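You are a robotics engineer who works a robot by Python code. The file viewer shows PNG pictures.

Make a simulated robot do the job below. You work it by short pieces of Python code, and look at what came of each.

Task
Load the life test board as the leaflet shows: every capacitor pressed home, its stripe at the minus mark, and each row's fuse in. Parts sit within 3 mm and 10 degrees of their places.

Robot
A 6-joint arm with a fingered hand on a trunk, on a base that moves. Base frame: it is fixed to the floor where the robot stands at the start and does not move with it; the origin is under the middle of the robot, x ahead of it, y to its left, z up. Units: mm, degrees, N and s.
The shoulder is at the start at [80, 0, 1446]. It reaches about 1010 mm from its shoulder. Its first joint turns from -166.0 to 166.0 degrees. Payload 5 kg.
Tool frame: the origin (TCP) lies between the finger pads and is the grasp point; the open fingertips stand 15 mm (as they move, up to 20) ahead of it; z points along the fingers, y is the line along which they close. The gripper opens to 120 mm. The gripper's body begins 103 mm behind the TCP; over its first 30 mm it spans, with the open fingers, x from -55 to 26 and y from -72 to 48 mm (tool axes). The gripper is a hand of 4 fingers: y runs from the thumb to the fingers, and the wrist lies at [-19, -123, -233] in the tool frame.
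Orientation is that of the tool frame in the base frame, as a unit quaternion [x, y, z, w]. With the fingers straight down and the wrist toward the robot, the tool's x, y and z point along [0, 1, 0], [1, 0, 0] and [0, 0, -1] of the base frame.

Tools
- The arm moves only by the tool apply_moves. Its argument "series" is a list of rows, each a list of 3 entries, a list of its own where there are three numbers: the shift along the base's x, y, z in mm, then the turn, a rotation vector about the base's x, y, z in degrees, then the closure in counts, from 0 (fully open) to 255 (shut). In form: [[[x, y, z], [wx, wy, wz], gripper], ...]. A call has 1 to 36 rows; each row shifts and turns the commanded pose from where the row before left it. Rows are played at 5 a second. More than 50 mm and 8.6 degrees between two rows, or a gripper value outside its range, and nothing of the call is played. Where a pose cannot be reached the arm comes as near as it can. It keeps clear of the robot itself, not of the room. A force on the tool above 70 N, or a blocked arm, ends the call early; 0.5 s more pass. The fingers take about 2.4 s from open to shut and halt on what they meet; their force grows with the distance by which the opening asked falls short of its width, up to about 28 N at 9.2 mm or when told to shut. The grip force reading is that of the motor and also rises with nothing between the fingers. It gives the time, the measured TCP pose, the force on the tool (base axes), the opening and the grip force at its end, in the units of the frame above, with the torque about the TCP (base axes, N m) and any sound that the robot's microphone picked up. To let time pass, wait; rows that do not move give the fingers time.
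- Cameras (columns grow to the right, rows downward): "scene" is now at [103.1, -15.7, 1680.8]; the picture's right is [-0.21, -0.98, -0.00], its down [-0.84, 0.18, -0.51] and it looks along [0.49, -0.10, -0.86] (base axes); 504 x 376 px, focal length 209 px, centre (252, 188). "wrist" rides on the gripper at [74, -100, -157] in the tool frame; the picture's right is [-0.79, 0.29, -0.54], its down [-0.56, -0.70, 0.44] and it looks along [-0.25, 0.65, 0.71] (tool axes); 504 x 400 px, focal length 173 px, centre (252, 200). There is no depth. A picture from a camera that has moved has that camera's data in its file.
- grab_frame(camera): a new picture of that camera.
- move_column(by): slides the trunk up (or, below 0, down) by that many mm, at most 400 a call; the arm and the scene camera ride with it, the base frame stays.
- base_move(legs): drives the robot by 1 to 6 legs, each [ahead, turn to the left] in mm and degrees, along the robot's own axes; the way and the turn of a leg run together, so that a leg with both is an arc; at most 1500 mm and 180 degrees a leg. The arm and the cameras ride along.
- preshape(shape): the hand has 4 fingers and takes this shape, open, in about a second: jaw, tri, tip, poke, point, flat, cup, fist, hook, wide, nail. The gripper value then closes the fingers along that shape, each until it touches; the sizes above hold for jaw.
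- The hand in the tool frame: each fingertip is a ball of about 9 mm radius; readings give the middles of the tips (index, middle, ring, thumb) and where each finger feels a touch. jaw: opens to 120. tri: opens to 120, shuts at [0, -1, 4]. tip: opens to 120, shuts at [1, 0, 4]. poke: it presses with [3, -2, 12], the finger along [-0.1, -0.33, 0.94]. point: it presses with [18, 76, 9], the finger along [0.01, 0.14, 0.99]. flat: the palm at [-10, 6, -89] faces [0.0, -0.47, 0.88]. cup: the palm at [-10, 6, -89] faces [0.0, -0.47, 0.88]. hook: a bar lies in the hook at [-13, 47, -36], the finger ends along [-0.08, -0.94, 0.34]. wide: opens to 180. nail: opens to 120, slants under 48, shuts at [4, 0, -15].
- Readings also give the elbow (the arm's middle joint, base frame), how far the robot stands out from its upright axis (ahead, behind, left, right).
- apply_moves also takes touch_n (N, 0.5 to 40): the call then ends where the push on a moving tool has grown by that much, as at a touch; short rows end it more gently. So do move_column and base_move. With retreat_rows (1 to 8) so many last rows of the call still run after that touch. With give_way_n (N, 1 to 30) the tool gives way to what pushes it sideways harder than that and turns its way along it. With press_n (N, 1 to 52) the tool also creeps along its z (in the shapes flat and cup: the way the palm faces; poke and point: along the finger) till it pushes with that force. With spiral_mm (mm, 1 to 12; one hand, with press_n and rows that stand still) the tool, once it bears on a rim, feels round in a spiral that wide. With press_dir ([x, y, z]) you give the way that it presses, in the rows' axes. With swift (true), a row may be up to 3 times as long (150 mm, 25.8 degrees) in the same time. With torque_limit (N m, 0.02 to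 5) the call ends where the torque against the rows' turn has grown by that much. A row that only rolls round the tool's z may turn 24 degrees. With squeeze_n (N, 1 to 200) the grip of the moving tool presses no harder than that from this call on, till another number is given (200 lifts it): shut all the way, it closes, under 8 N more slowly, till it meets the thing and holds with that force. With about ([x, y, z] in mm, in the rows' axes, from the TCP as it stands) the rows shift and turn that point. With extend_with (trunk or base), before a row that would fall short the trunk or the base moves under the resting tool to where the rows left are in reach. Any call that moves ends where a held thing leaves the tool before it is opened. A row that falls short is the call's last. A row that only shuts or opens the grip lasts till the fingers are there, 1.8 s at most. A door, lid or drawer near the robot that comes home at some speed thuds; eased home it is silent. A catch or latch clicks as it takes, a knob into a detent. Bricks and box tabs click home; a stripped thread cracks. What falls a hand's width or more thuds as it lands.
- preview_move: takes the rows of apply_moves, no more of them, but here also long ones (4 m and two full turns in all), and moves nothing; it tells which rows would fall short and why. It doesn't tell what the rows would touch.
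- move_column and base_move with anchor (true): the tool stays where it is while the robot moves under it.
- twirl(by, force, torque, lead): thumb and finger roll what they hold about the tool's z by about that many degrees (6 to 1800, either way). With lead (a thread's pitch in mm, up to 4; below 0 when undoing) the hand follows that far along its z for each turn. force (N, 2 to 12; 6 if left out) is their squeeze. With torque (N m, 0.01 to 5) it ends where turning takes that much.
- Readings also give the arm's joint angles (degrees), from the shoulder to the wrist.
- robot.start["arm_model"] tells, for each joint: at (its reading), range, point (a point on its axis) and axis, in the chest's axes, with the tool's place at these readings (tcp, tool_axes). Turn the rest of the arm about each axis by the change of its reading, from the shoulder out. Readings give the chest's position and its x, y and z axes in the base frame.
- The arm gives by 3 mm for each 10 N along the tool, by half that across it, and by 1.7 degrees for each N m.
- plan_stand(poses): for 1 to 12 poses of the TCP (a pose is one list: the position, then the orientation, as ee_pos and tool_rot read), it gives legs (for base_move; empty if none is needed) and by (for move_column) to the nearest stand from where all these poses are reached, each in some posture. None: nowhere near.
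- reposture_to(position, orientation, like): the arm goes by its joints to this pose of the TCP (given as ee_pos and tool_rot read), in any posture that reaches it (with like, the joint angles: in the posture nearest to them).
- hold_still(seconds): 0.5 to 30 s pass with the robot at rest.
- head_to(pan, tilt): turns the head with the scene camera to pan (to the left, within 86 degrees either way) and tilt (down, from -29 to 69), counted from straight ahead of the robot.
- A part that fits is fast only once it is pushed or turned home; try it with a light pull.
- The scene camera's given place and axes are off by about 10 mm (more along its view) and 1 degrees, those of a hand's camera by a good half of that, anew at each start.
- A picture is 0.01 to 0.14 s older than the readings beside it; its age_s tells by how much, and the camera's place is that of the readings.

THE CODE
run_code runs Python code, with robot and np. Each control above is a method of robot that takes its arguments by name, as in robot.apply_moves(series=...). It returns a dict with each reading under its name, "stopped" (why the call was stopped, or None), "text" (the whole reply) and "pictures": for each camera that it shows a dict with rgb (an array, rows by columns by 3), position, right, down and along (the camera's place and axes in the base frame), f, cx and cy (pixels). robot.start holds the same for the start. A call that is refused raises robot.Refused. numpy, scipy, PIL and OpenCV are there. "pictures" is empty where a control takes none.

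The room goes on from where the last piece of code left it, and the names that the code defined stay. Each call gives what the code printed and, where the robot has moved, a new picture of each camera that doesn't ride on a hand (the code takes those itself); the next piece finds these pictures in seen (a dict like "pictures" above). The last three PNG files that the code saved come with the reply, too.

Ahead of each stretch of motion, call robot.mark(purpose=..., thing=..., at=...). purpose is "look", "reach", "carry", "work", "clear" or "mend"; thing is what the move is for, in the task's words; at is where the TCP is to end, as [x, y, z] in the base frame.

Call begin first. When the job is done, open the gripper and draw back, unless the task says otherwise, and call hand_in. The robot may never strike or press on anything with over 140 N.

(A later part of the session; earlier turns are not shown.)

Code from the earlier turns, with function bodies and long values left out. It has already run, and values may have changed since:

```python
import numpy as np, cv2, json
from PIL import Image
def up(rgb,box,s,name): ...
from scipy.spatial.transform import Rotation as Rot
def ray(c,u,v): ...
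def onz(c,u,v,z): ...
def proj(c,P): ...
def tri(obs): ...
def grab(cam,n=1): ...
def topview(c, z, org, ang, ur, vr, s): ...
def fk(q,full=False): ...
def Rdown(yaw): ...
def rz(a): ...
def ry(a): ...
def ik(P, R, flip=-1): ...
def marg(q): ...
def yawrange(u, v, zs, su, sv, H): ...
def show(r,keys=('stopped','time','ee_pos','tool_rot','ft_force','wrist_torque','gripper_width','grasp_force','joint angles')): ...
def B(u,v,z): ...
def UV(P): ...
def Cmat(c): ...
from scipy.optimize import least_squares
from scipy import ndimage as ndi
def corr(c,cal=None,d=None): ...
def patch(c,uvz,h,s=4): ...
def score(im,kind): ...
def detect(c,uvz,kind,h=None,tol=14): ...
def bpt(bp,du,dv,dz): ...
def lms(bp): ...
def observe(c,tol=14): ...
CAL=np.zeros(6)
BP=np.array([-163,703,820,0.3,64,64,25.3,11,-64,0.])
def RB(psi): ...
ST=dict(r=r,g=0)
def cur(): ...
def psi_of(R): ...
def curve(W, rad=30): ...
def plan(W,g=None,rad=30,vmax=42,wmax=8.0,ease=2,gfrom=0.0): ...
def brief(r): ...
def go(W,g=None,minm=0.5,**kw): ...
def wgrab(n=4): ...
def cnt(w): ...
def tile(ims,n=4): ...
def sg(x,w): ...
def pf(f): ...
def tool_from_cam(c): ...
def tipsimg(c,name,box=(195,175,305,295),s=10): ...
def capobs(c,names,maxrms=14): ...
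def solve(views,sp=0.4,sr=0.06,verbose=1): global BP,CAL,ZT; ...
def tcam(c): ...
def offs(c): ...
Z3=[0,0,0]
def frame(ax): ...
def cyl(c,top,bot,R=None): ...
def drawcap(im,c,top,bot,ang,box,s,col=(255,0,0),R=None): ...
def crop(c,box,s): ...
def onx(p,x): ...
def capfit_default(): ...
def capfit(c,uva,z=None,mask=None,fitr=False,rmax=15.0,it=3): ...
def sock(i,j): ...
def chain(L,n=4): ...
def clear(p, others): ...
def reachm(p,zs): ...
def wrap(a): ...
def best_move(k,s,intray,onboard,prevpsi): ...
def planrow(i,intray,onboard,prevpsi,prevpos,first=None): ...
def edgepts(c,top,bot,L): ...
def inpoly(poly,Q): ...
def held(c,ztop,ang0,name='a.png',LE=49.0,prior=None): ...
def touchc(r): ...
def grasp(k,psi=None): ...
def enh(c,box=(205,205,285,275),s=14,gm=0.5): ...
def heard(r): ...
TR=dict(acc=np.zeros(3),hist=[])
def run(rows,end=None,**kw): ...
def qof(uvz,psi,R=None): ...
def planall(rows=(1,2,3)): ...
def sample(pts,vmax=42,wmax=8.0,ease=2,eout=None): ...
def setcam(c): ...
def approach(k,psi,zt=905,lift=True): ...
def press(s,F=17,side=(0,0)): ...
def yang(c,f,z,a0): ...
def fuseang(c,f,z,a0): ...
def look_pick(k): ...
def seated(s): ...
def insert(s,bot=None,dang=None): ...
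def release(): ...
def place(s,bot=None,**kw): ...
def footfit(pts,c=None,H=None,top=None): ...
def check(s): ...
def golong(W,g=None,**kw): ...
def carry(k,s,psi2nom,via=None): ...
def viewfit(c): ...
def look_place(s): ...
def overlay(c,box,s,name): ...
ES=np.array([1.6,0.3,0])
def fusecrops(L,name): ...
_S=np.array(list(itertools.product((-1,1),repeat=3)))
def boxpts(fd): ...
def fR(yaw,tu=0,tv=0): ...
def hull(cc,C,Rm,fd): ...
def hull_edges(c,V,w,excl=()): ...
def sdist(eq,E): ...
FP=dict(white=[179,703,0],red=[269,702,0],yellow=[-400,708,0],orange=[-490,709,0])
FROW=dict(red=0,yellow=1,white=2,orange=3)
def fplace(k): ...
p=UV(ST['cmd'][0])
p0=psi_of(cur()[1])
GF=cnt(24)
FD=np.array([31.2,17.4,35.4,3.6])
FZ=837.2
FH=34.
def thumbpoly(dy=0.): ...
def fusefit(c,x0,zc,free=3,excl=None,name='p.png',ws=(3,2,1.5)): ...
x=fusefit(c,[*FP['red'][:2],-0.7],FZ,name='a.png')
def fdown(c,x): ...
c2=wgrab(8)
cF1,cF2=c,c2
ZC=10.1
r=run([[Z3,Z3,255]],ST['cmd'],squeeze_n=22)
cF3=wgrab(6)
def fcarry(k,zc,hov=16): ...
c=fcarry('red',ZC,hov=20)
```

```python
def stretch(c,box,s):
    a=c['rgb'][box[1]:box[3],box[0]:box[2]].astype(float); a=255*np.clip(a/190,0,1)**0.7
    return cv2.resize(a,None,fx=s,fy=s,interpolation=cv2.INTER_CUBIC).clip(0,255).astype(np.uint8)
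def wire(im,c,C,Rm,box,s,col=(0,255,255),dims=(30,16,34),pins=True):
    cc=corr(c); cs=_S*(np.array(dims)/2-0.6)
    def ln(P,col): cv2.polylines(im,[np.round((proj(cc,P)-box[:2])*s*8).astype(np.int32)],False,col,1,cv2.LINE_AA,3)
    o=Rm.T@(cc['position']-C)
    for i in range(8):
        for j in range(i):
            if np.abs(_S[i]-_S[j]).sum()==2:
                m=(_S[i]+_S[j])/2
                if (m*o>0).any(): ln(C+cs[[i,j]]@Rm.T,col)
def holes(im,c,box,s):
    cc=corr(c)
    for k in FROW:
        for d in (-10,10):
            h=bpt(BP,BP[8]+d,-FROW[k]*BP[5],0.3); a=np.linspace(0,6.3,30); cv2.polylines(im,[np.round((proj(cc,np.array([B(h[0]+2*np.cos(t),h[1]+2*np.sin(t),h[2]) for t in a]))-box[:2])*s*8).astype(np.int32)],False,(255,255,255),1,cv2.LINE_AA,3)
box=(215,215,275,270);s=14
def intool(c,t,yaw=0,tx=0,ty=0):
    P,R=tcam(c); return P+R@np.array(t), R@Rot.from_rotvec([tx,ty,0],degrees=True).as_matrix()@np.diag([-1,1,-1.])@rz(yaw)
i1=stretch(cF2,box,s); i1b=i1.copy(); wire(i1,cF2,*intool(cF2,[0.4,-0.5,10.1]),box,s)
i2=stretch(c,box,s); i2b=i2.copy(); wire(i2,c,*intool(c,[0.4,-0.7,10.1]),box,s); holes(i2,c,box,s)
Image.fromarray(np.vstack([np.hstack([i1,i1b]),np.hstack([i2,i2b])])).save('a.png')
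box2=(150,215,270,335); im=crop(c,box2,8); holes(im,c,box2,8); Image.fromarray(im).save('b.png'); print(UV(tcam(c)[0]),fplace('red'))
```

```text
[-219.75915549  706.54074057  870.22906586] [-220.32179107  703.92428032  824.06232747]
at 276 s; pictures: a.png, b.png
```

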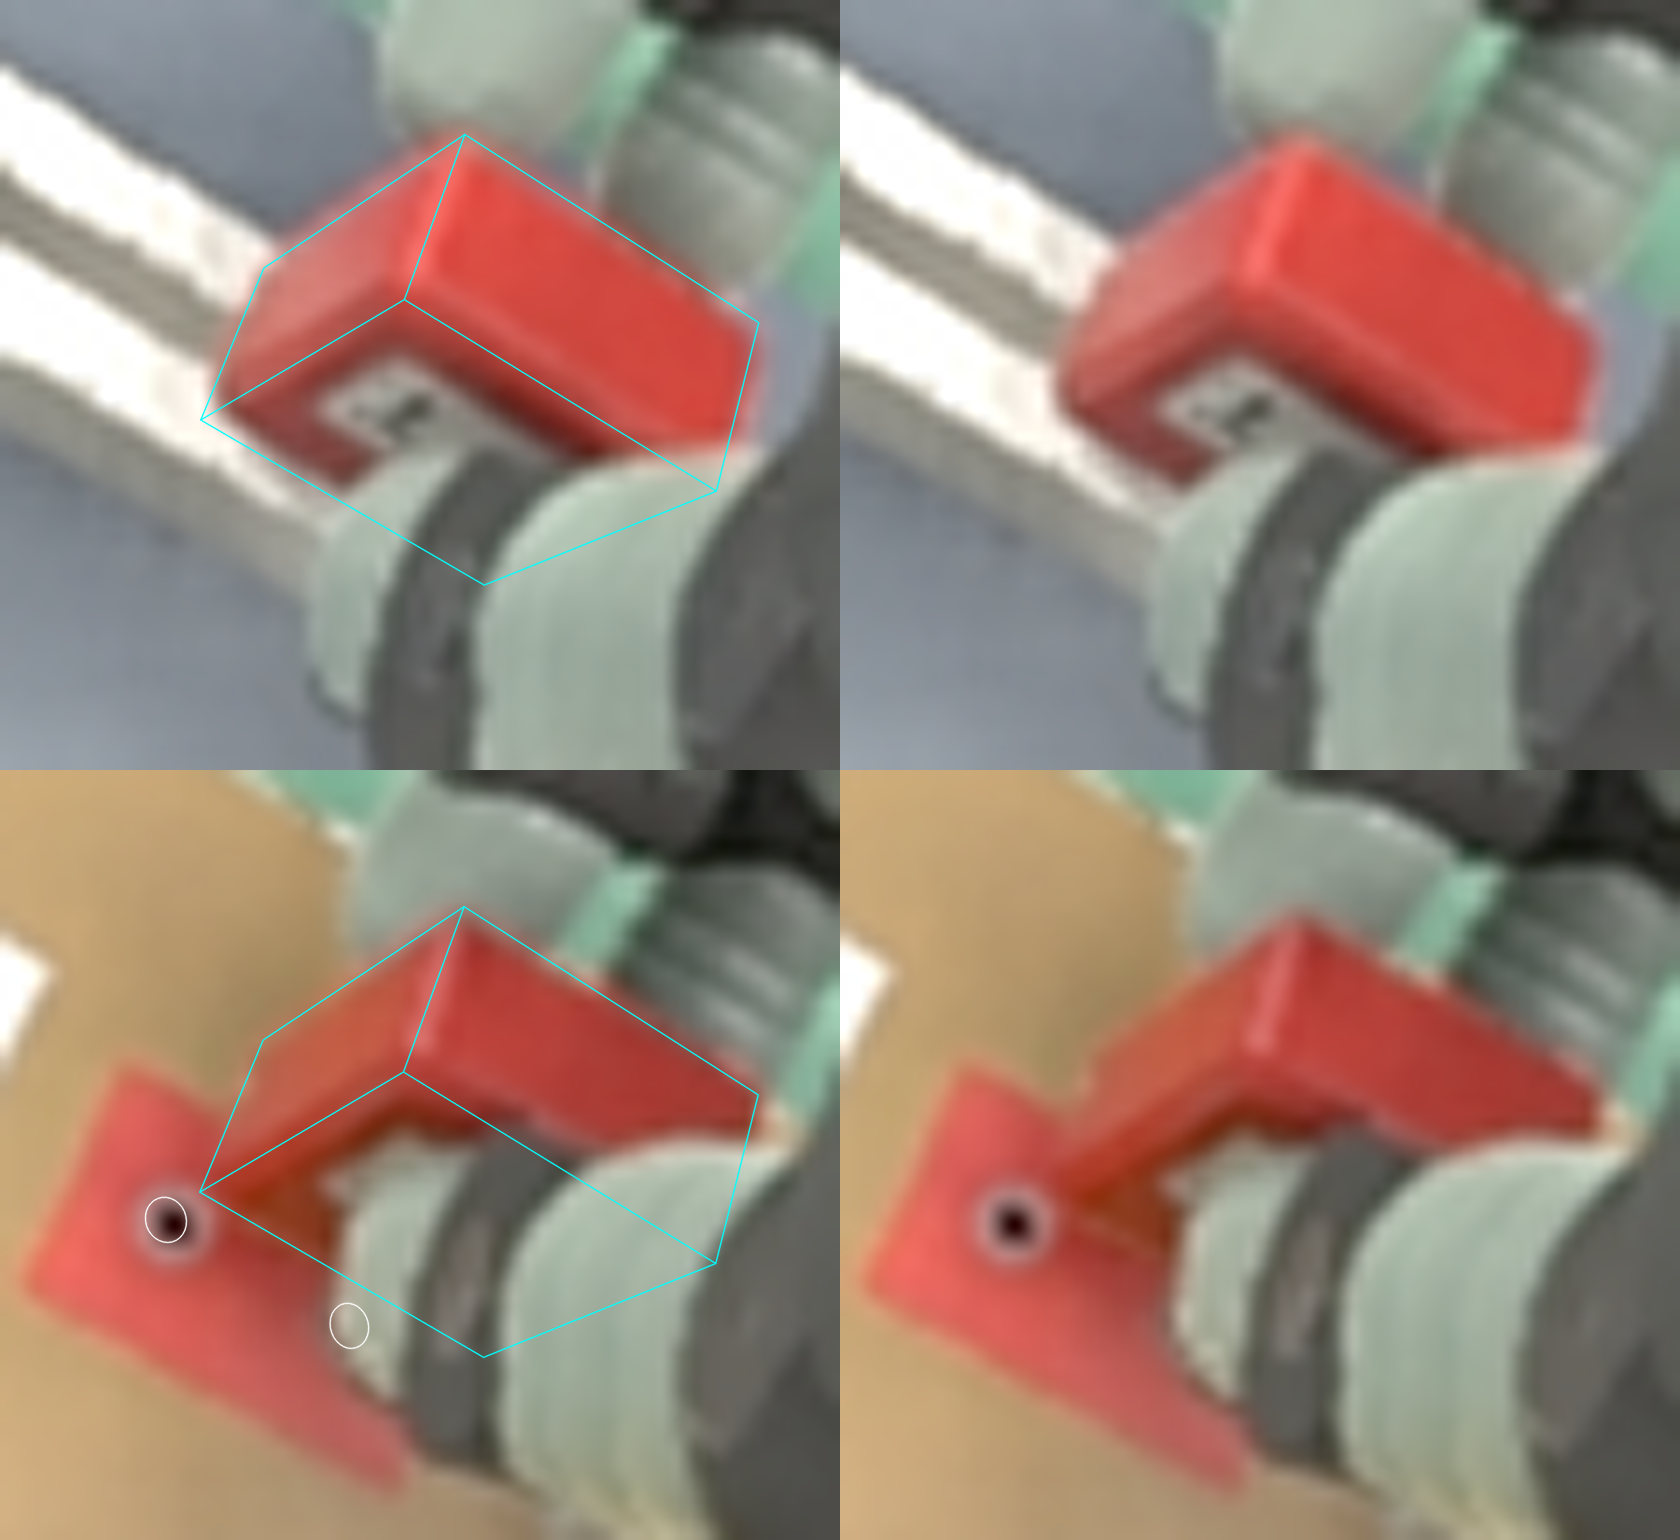

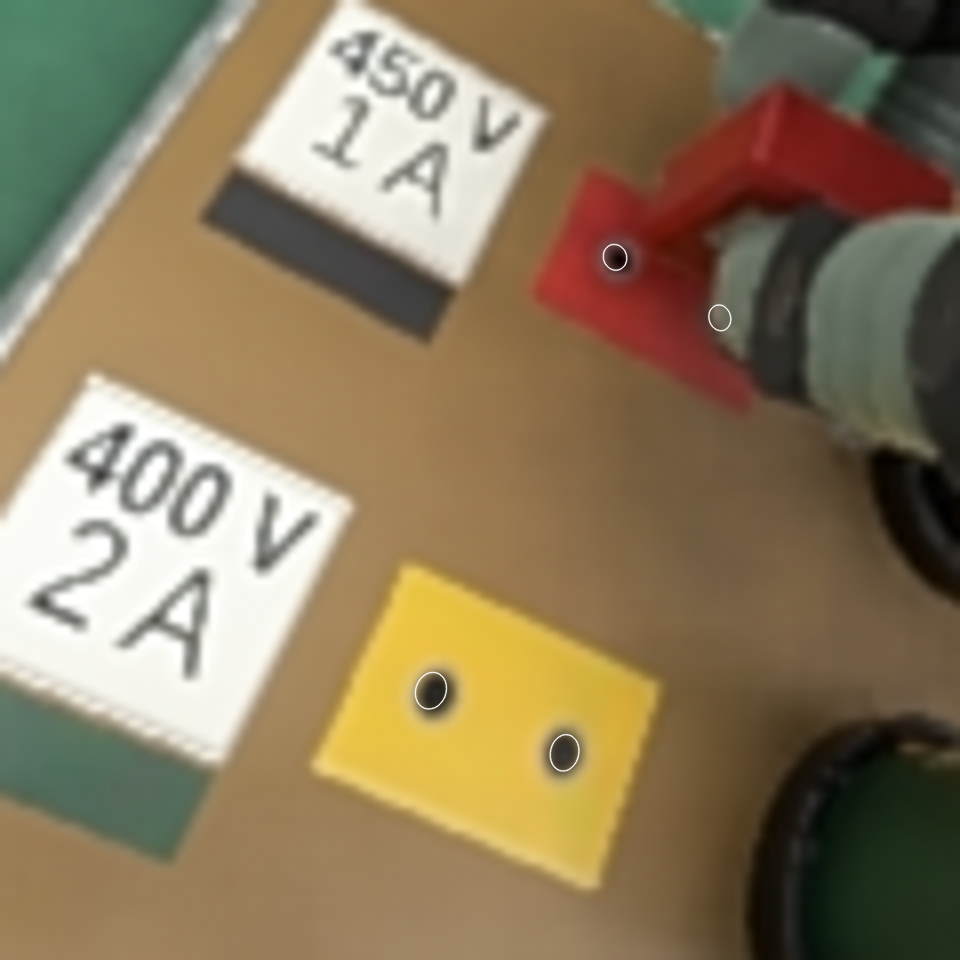

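```python
def holefit(c):
    cc=corr(c,d=np.zeros(6)); X=[];Y=[]
    for k in FROW:
        if k in FIN: continue
        for d in (-9.5,9.5):
            h=bpt(BP,BP[8]+d,-FROW[k]*BP[5],0.3); px=proj(cc,B(*h))
            if not(8<px[0]<496 and 8<px[1]<392) or inpoly(HANDF,[px])[0]: continue
            im,U,V,q=patch(cc,h,6,6); g=ndi.gaussian_filter(im.mean(2),5); m=np.hypot(U-h[0],V-h[1])<3.5; i=np.argmin(np.where(m,g,1e9)); u0,v0=U.flat[i],V.flat[i]
            rr=np.hypot(U-u0,V-v0); gi=im.mean(2); ring=np.median(gi[(rr>2.3)&(rr<2.9)]); wgt=np.maximum((ring+g.flat[i])/2-gi,0)*(rr<2.5)
            if ring-g.flat[i]<20: continue
            u0,v0=(wgt*U).sum()/wgt.sum(),(wgt*V).sum()/wgt.sum(); X.append(B(*h));Y.append(proj(cc,B(u0,v0,h[2]))); print('  hole',k,d,round(u0-h[0],1),round(v0-h[1],1))
    if X:
        X=np.array(X);Y=np.array(Y); s=least_squares(lambda d: np.concatenate([((proj(corr(c,CAL,d),X)-Y)*5).ravel(),d/np.array([.8]*3+[.07]*3)]),np.zeros(6),loss='soft_l1',f_scale=2); c['d']=s.x
    return len(X)
HANDF=np.array([(230,244),(236,232),(250,200),(300,150),(504,100),(504,400),(285,295),(236,272),(236,252)],float); FIN=[]
def foff(c,k,b):
    P,R=tcam(c); f=UV(P+R@np.array([b[0],b[1],ZC+FH/2])); q=fplace(k); print('foot minus place',(f-q).round(1),'psi',round(psi_of(R),1)); return f-q
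def fmove(c,k,b,h,yaw,**kw):
    setcam(c); p=UV(ST['cmd'][0]); q=fplace(k); psi=BP[3]-yaw; T=np.array([q[0],q[1],BP[2]+ZC+FH/2])-UV(RB(psi)@[b[0],b[1],0]); ST['T']=T; ST['c']=c
    return go([[T[0],T[1],T[2]+h,psi]],vmax=3,ease=1,**kw)
def fshow(c,t,yaw=0,name='a.png'):
    box=(215,215,275,270);s=14; i2=stretch(c,box,s); i2b=i2.copy(); wire(i2,c,*intool(c,t,yaw),box,s); holes(i2,c,box,s); Image.fromarray(np.hstack([i2,i2b])).save(name)
def holes(im,c,box,s):
    cc=corr(c)
    for k in FROW:
        for d in (-9.5,9.5):
            h=bpt(BP,BP[8]+d,-FROW[k]*BP[5],0.3); a=np.linspace(0,6.3,30); cv2.polylines(im,[np.round((proj(cc,np.array([B(h[0]+2*np.cos(t),h[1]+2*np.sin(t),h[2]) for t in a]))-box[:2])*s*8).astype(np.int32)],False,(255,255,255),1,cv2.LINE_AA,3)
holefit(c); b=[0.1,-1.0]; foff(c,'red',b); ES=np.array([1.4,0.8,0])
r=fmove(c,'red',b,12,1.2,touch_n=3)
c=wgrab(10); holefit(c); foff(c,'red',b); fshow(c,[0.2,-0.9,ZC],1.5)
```

```text
hole red -9.5 0.5 -0.0
  hole yellow -9.5 0.4 -0.1
  hole yellow 9.5 0.4 -0.1
  hole white -9.5 0.4 -0.4
foot minus place [ 0.2  2.  18.4] psi -0.5
t 277.5 uvz [-221.2  705.8  864.5] err [ 1.4  1.7 -0.7] psi -2.0 tilt [0.2 0. ] F [ 0.2  0.4 -0.4] w 9.1 gf 22.0  []
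  hole red -9.5 1.7 -0.7
  hole yellow -9.5 1.5 -0.6
  hole yellow 9.5 1.5 -0.6
  hole white -9.5 1.4 -0.8
foot minus place [-1.   0.1 12.3] psi -1.9
at 278 s; pictures: scene, a.png
```

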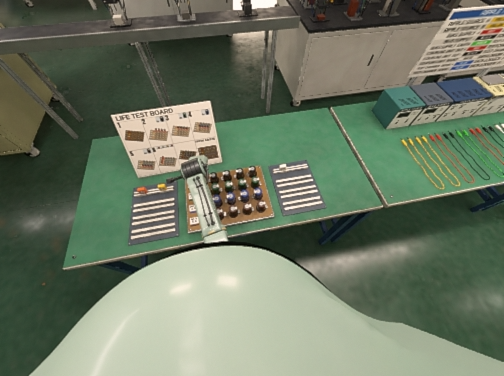

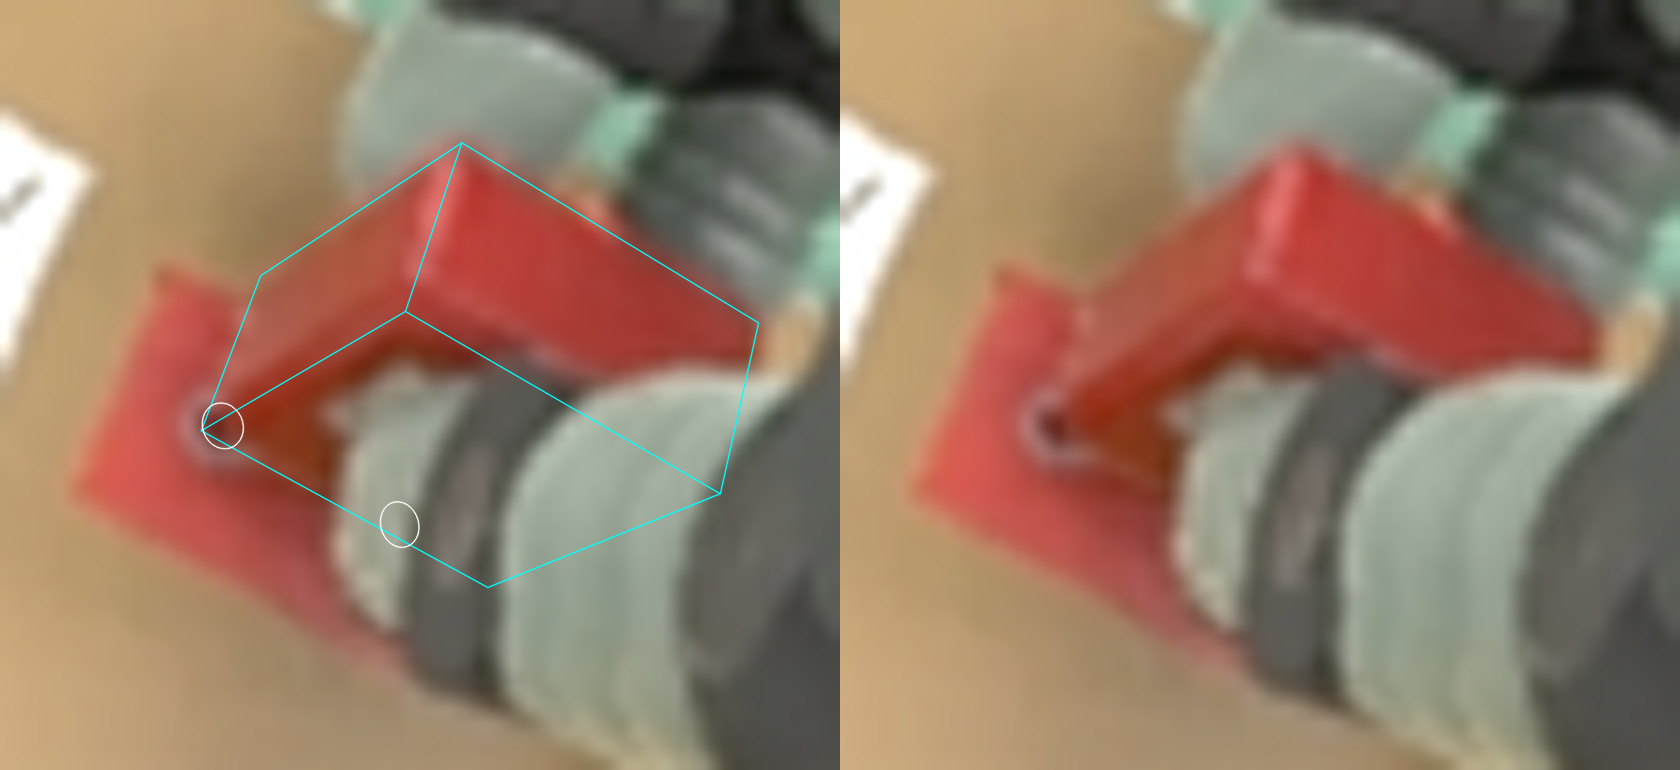

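```python
robot.mark(purpose='work',thing='red fuse',at=B(*ST['T']).round().tolist())
r=run([[B(0.6,0,-1).round(3).tolist(),Z3,255]]+[[[0,0,-2],Z3,255]]*7,touch_n=4)
c=wgrab(10); holefit(c); foff(c,'red',b); fshow(c,[0.2,-0.9,ZC],1.5); print(r['touch'])
```

```text
t 279.1 uvz [-220.1  704.   860. ] err [ 1.9 -0.   0. ] psi -2.0 tilt [0.2 0.1] F [-0.2  0.7  0.5] w 8.7 gf 22.1 stopped in row 5: the force on the tool changed by as much a []
  hole yellow -9.5 0.2 0.7
  hole yellow 9.5 0.3 0.7
foot minus place [-0.1  0.1  8.2] psi -2.0
[[11.1, 7.3, 4.3], [-10.5, 7.0, 4.1], None, [0.5, -9.1, 3.4]]
at 279 s; pictures: scene, a.png
```

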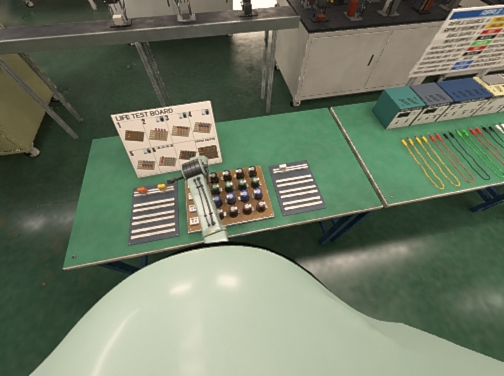

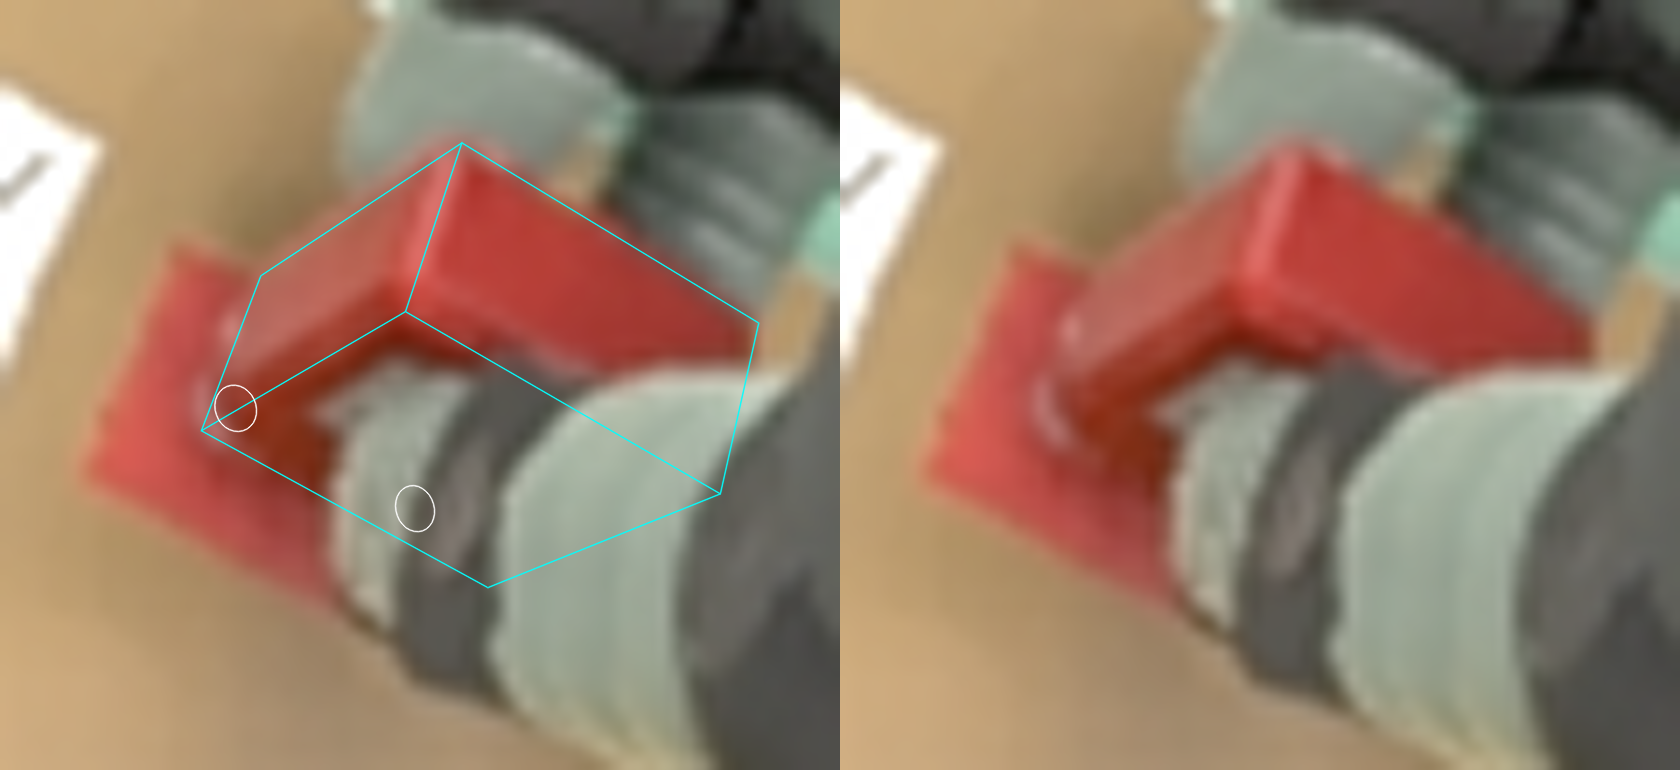

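```python
r=run([[[0,0,-2.5],Z3,255]]*12,touch_n=15)
c=wgrab(10); holefit(c); foff(c,'red',b); fshow(c,[0.2,-0.9,ZC],1.5); print(r['touch'],r['wrist_torque'])
```

```text
t 281.3 uvz [-219.8  705.7  851.8] err [2.1 1.6 0. ] psi -2.0 tilt [0.3 0.2] F [-1.1  1.1  2.2] w 8.8 gf 22.5 stopped in row 9: the force on the tool changed by as much a ['heard: snap']
  hole yellow -9.5 -0.2 0.1
  hole yellow 9.5 -0.1 0.1
foot minus place [ 0.1  0.  -0.4] psi -2.0
[[10.5, 7.3, 5.1], [-10.8, 6.9, 4.6], None, [1.0, -9.2, 2.7]] [-0.01, -0.08, 0.0]
at 281 s; pictures: scene, a.png
```

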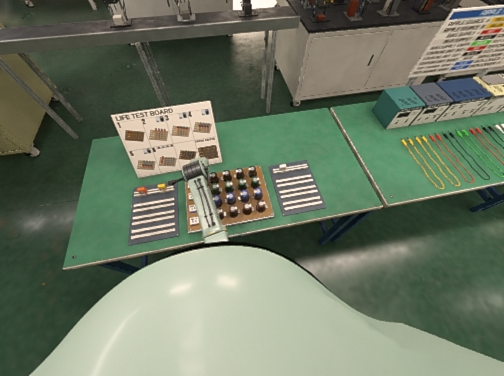

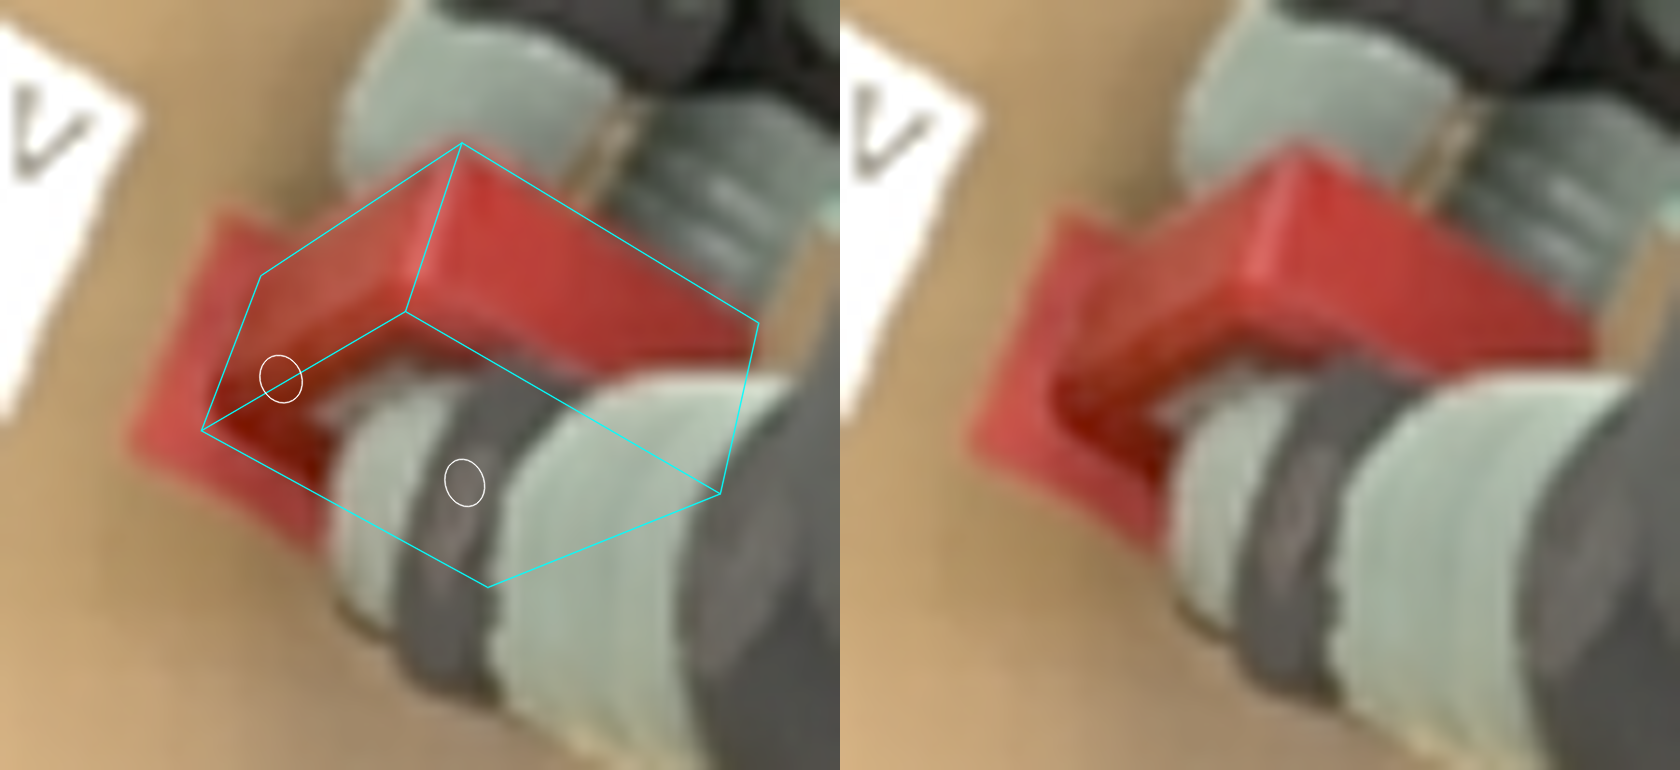

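```python
FIN.append('red'); GOPEN=GF
def fapproach(k):
    ST['thing']=k+' fuse'; P,R=cur(); ST['cmd']=(TR['acc']+B(*ES),R); p=UV(ST['cmd'][0]); p0=psi_of(R); T=np.array([*FP[k][:2],878]); zt=908 if T[0]>0 else 895
    robot.mark(purpose='reach',thing=ST['thing'],at=B(T[0],T[1],848.5).round().tolist())
    r=golong([[p[0],p[1],zt+4,p0],[T[0],T[1],zt,-0.7],[*T,-0.7]],GF,rad=18)
    c=wgrab(8); x=fusefit(c,[*FP[k][:2],-0.7],FZ,name='a.png',free=2); return c,x
def fcheck(c,x):
    x2=fusefit(c,x[:3],FZ,free=2,excl=[thumbpoly()],ws=(2.5,1.8,1.5)); P,R=tcam(c); t=R.T@(B(x2[0],x2[1],FZ)-P)
    box=(215,215,275,270);s=14; i2=stretch(c,box,s); i2b=i2.copy(); wire(i2,c,*intool(c,t),box,s); Image.fromarray(np.hstack([i2,i2b])).save('p.png'); return t
release(); c,x=fapproach('yellow')
if np.hypot(*(x[:2]-FP['yellow'][:2]))<4:
    r=fdown(c,x); c2=wgrab(8); t=fcheck(c2,x)
```

```text
t 282.8 uvz [-220.6  704.4  849. ] err [ 1.4  0.3 -2.8] psi -2.0 tilt [0.2 0. ] F [-0.2 -0.5  0. ] w 25.2 gf 0.0  []
rows 9 margin 44.6 min q2 14.0
t 285.1 uvz [-400.5  708.5  881. ] err [0.5 2.3 3. ] psi -0.6 tilt [0.1 0.2] F [ 0.9 -0.4 -1. ] w 25.4 gf 0.1  []
fuse [-401.3  708.4   -0.7    0.     0. ] sd [0.2 0.2] n 49 in tool [ 0.8  0.4 43.7] tool [-400.6  708.   880.9] -0.6
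t 286.9 uvz [-400.7  708.2  847.9] err [2.  0.7 2.3] psi -0.6 tilt [0.1 0.2] F [-0.3  0.2  0.1] w 25.4 gf 0.0  []
fuse [-402.5  708.3   -0.7    0.     0. ] sd [0.2 0.2] n 60 in tool [ 1.1 -0.4  9. ] tool [-401.4  708.6  846.2] -0.5
at 287 s; pictures: scene, a.png, p.png
```

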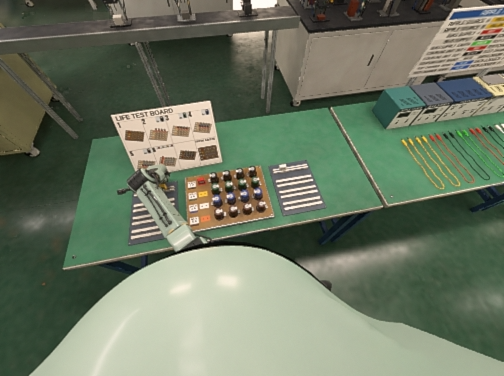

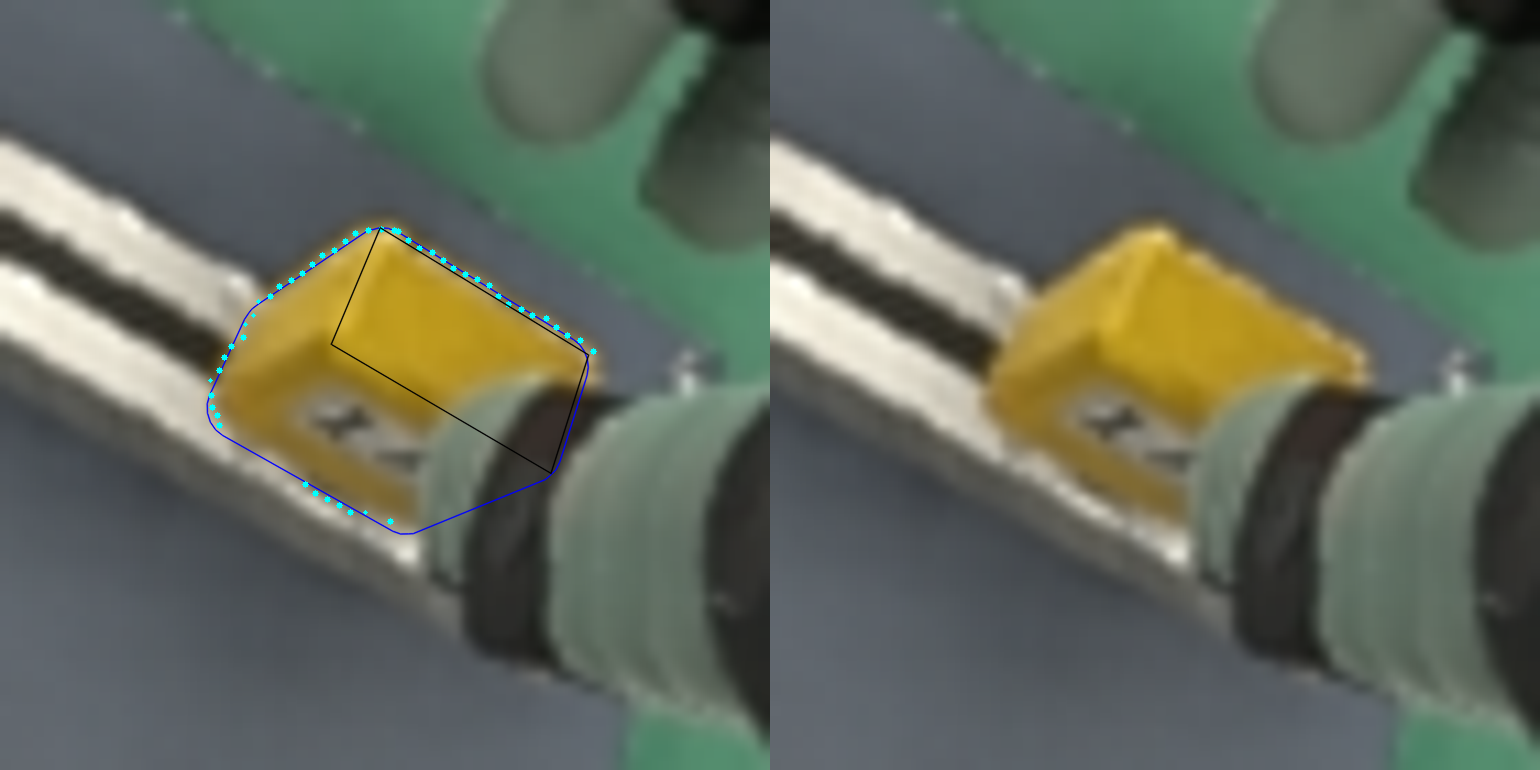

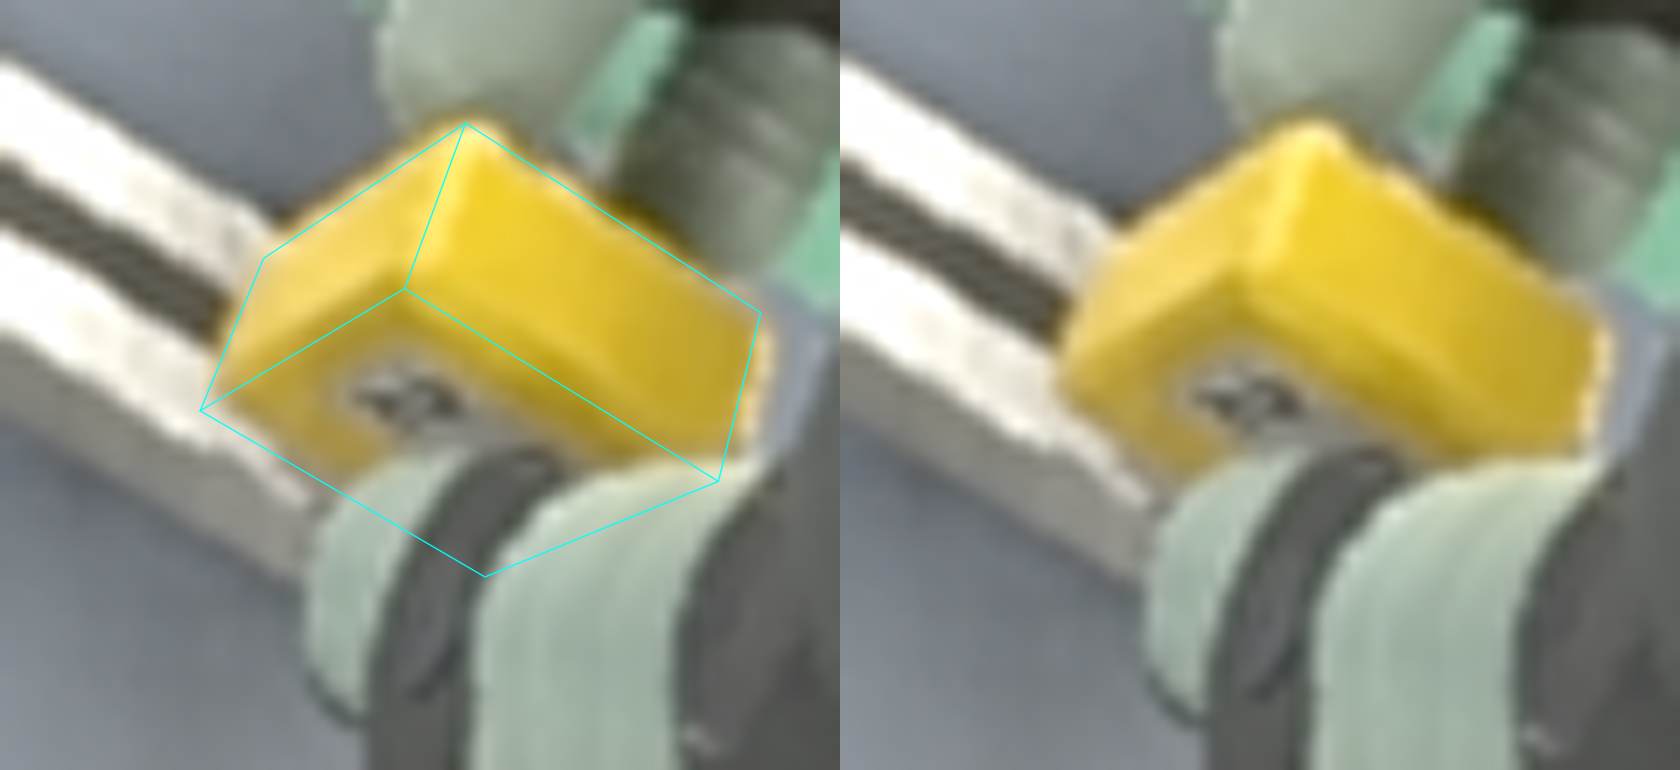

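```python
ZC=9.4
r=run([[Z3,Z3,255]],ST['cmd'],squeeze_n=22); print(r['touch'],r['fingertips'])
assert all(r['touch'][i] for i in (0,1,3)) and r['gripper_width']>4
c=fcarry('yellow',ZC,hov=16); holefit(c); b=[0.6,-0.7]; foff(c,'yellow',b); fshow(c,[*b,ZC],0)
```

```text
t 288.0 uvz [-400.8  708.2  847.8] err [1.9 0.7 2.2] psi -0.6 tilt [0.1 0.2] F [0.2 0.2 1.3] w 14.3 gf 22.1  []
[[10.7, 7.2, 4.1], [-10.9, 7.4, 4.4], None, [-0.4, -9.0, 3.1]] [[11.6, 14.1, 3.9], [-11.0, 14.5, 3.3], [-33.6, -7.6, -69.6], [-0.4, -15.9, 2.9]]
rows 10 margin 40.4 min q2 5.3
t 290.4 uvz [-217.9  640.5  865.1] err [ 4.2 -0.5  1.5] psi -1.1 tilt [-0.1 -0.1] F [-0.3  0.  -0.5] w 12.5 gf 21.8  []
lm 1 2 [ 0.2   0.02 -0.18  0.   -0.01  0.  ] [[11.8, 7.6, 4.5], [-12.2, 7.7, 3.6], None, [-0.1, -8.0, 3.1]] [[11.9, 13.6, 3.9], [-11.9, 14.0, 3.8], [-32.6, -5.1, -77.4], [1.0, -15.3, 2.9]]
  hole yellow -9.5 0.1 -0.2
  hole white -9.5 0.6 -0.0
  hole white 9.5 0.6 0.0
  hole orange -9.5 0.6 -0.3
  hole orange 9.5 0.6 -0.4
foot minus place [ 2.  -2.2 12.8] psi -1.1
at 290 s; pictures: scene, a.png
```

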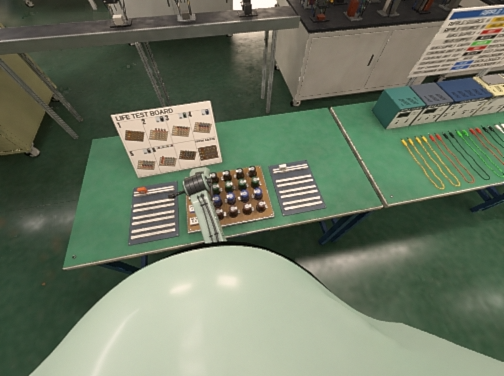

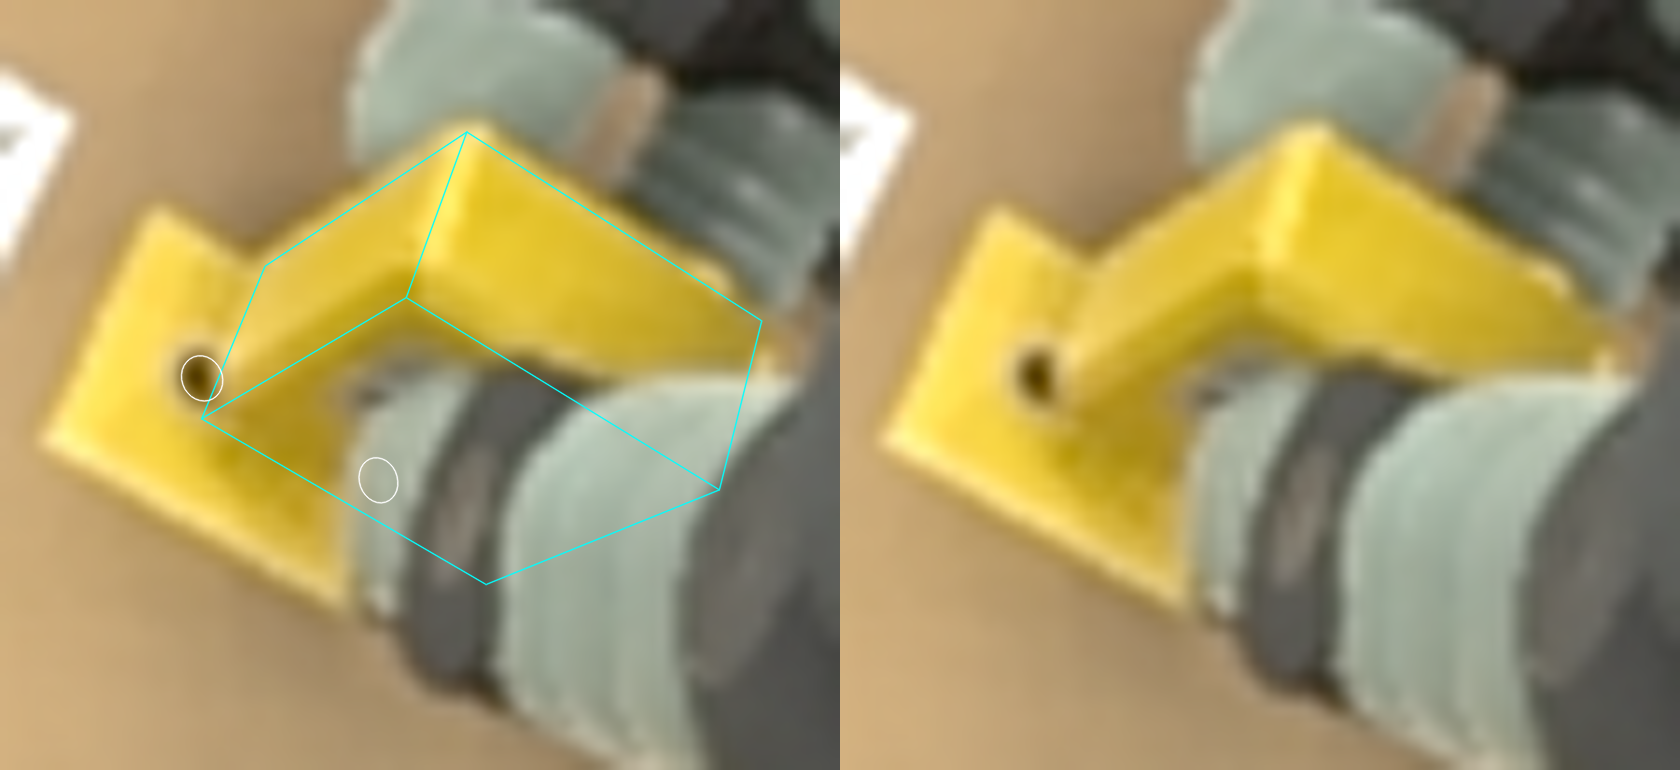

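```python
def fpress(k,b,e):
    robot.mark(purpose='work',thing=k+' fuse',at=B(*ST['T']).round().tolist())
    r=run([[B(-0.7*e[0],-0.7*e[1],-0.7).round(3).tolist(),Z3,255]]+[[[0,0,-2.5],Z3,255]]*14,touch_n=16)
    c=wgrab(8); holefit(c); viewfit(c) if k=='orange' and observe(c,4)>=0 else None; e=foff(c,k,b); fshow(c,[*b,ZC],0); ok=bool(heard(r)) and 'snap' in heard(r)[0] and abs(e[2])<3
    if ok: FIN.append(k)
    return ok
b=[0.9,-0.3]; ES=np.array([1.8,0.5,0])
r=fmove(c,'yellow',b,11.5,0.3,touch_n=3); c=wgrab(8); holefit(c); e=foff(c,'yellow',b)
if np.hypot(*e[:2])<1.8 and not r['stopped']: print(fpress('yellow',b,e))
else: fshow(c,[*b,ZC],0)
```

```text
t 291.0 uvz [-220.   642.   863.2] err [ 2.4 -0.1  0.9] psi -1.1 tilt [ 0.1 -0.1] F [ 0.3  0.1 -0.6] w 12.6 gf 21.2  []
  hole yellow -9.5 0.1 -0.6
  hole white -9.5 0.7 -0.1
  hole white 9.5 0.7 -0.1
  hole orange -9.5 0.6 -0.3
foot minus place [ 0.8 -0.4 11.9] psi -1.1
t 293.6 uvz [-221.1  642.9  849. ] err [1.9 0.5 0. ] psi -0.6 tilt [-0.1  0.1] F [ 1.3 -0.2  2.6] w 12.9 gf 22.2 stopped in row 11: the force on the tool changed by as much  ['heard: snap']
  hole white -9.5 0.8 -0.3
  hole white 9.5 0.9 -0.2
foot minus place [-1.2  0.3 -0.9] psi -0.7
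True
at 294 s; pictures: scene, a.png
```

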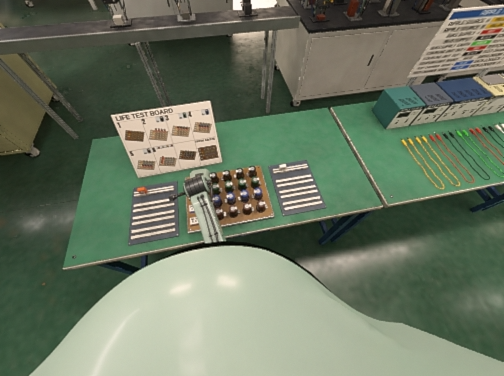

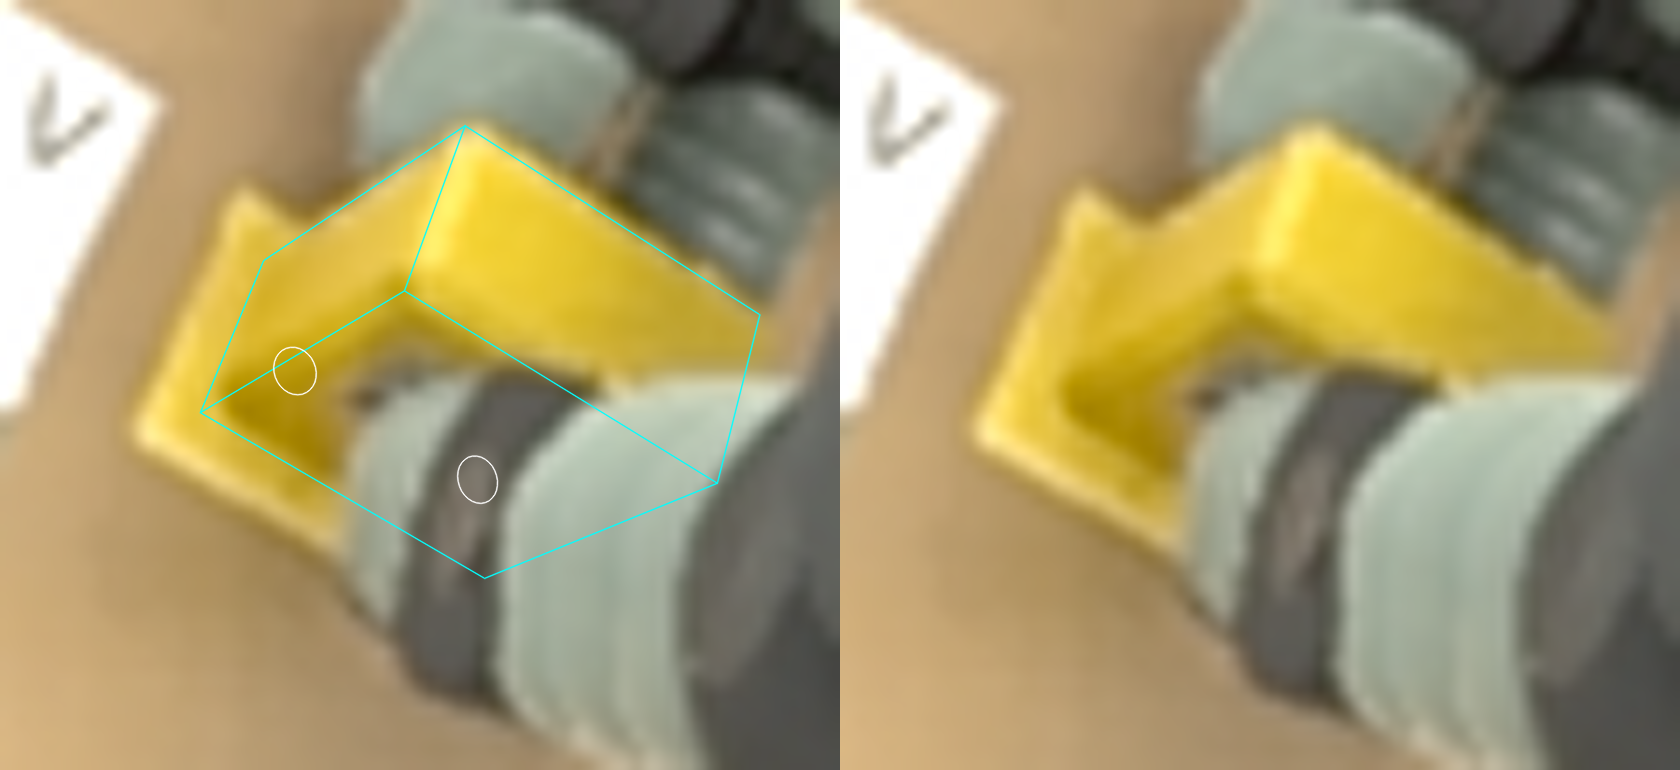

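```python
release(); c,x=fapproach('white')
if np.hypot(*(x[:2]-FP['white'][:2]))<4:
    r=fdown(c,x); c2=wgrab(8); t=fcheck(c2,x)
```

```text
t 295.1 uvz [-220.2  643.3  849.3] err [2.8 0.8 0.3] psi -0.6 tilt [-0.2  0.1] F [ 0.9 -0.1 -0.4] w 23.5 gf 0.1  []
rows 15 margin 40.2 min q2 5.6
t 298.6 uvz [178.7 699.8 878.2] err [1.2 0.3 0.2] psi -1.0 tilt [0.1 0.2] F [-0.1  0.2  1.2] w 22.1 gf 0.1  []
fuse [180.1 701.1  -0.7   0.    0. ] sd [0.2 0.2] n 45 in tool [-0.3  1.1 40.3] tool [179.7 699.9 877.5] -0.9
t 300.2 uvz [179.8 700.9 847.3] err [ 2.5  0.3 -1.7] psi -0.6 tilt [ 0.1 -0.2] F [0.  0.2 1.1] w 22.1 gf 0.0  []
fuse [179.4 700.9  -0.7   0.    0. ] sd [0.2 0.2] n 52 in tool [ 0.4 -0.2 10.4] tool [179.7 701.2 847.6] -0.6
at 300 s; pictures: scene, a.png, p.png
```

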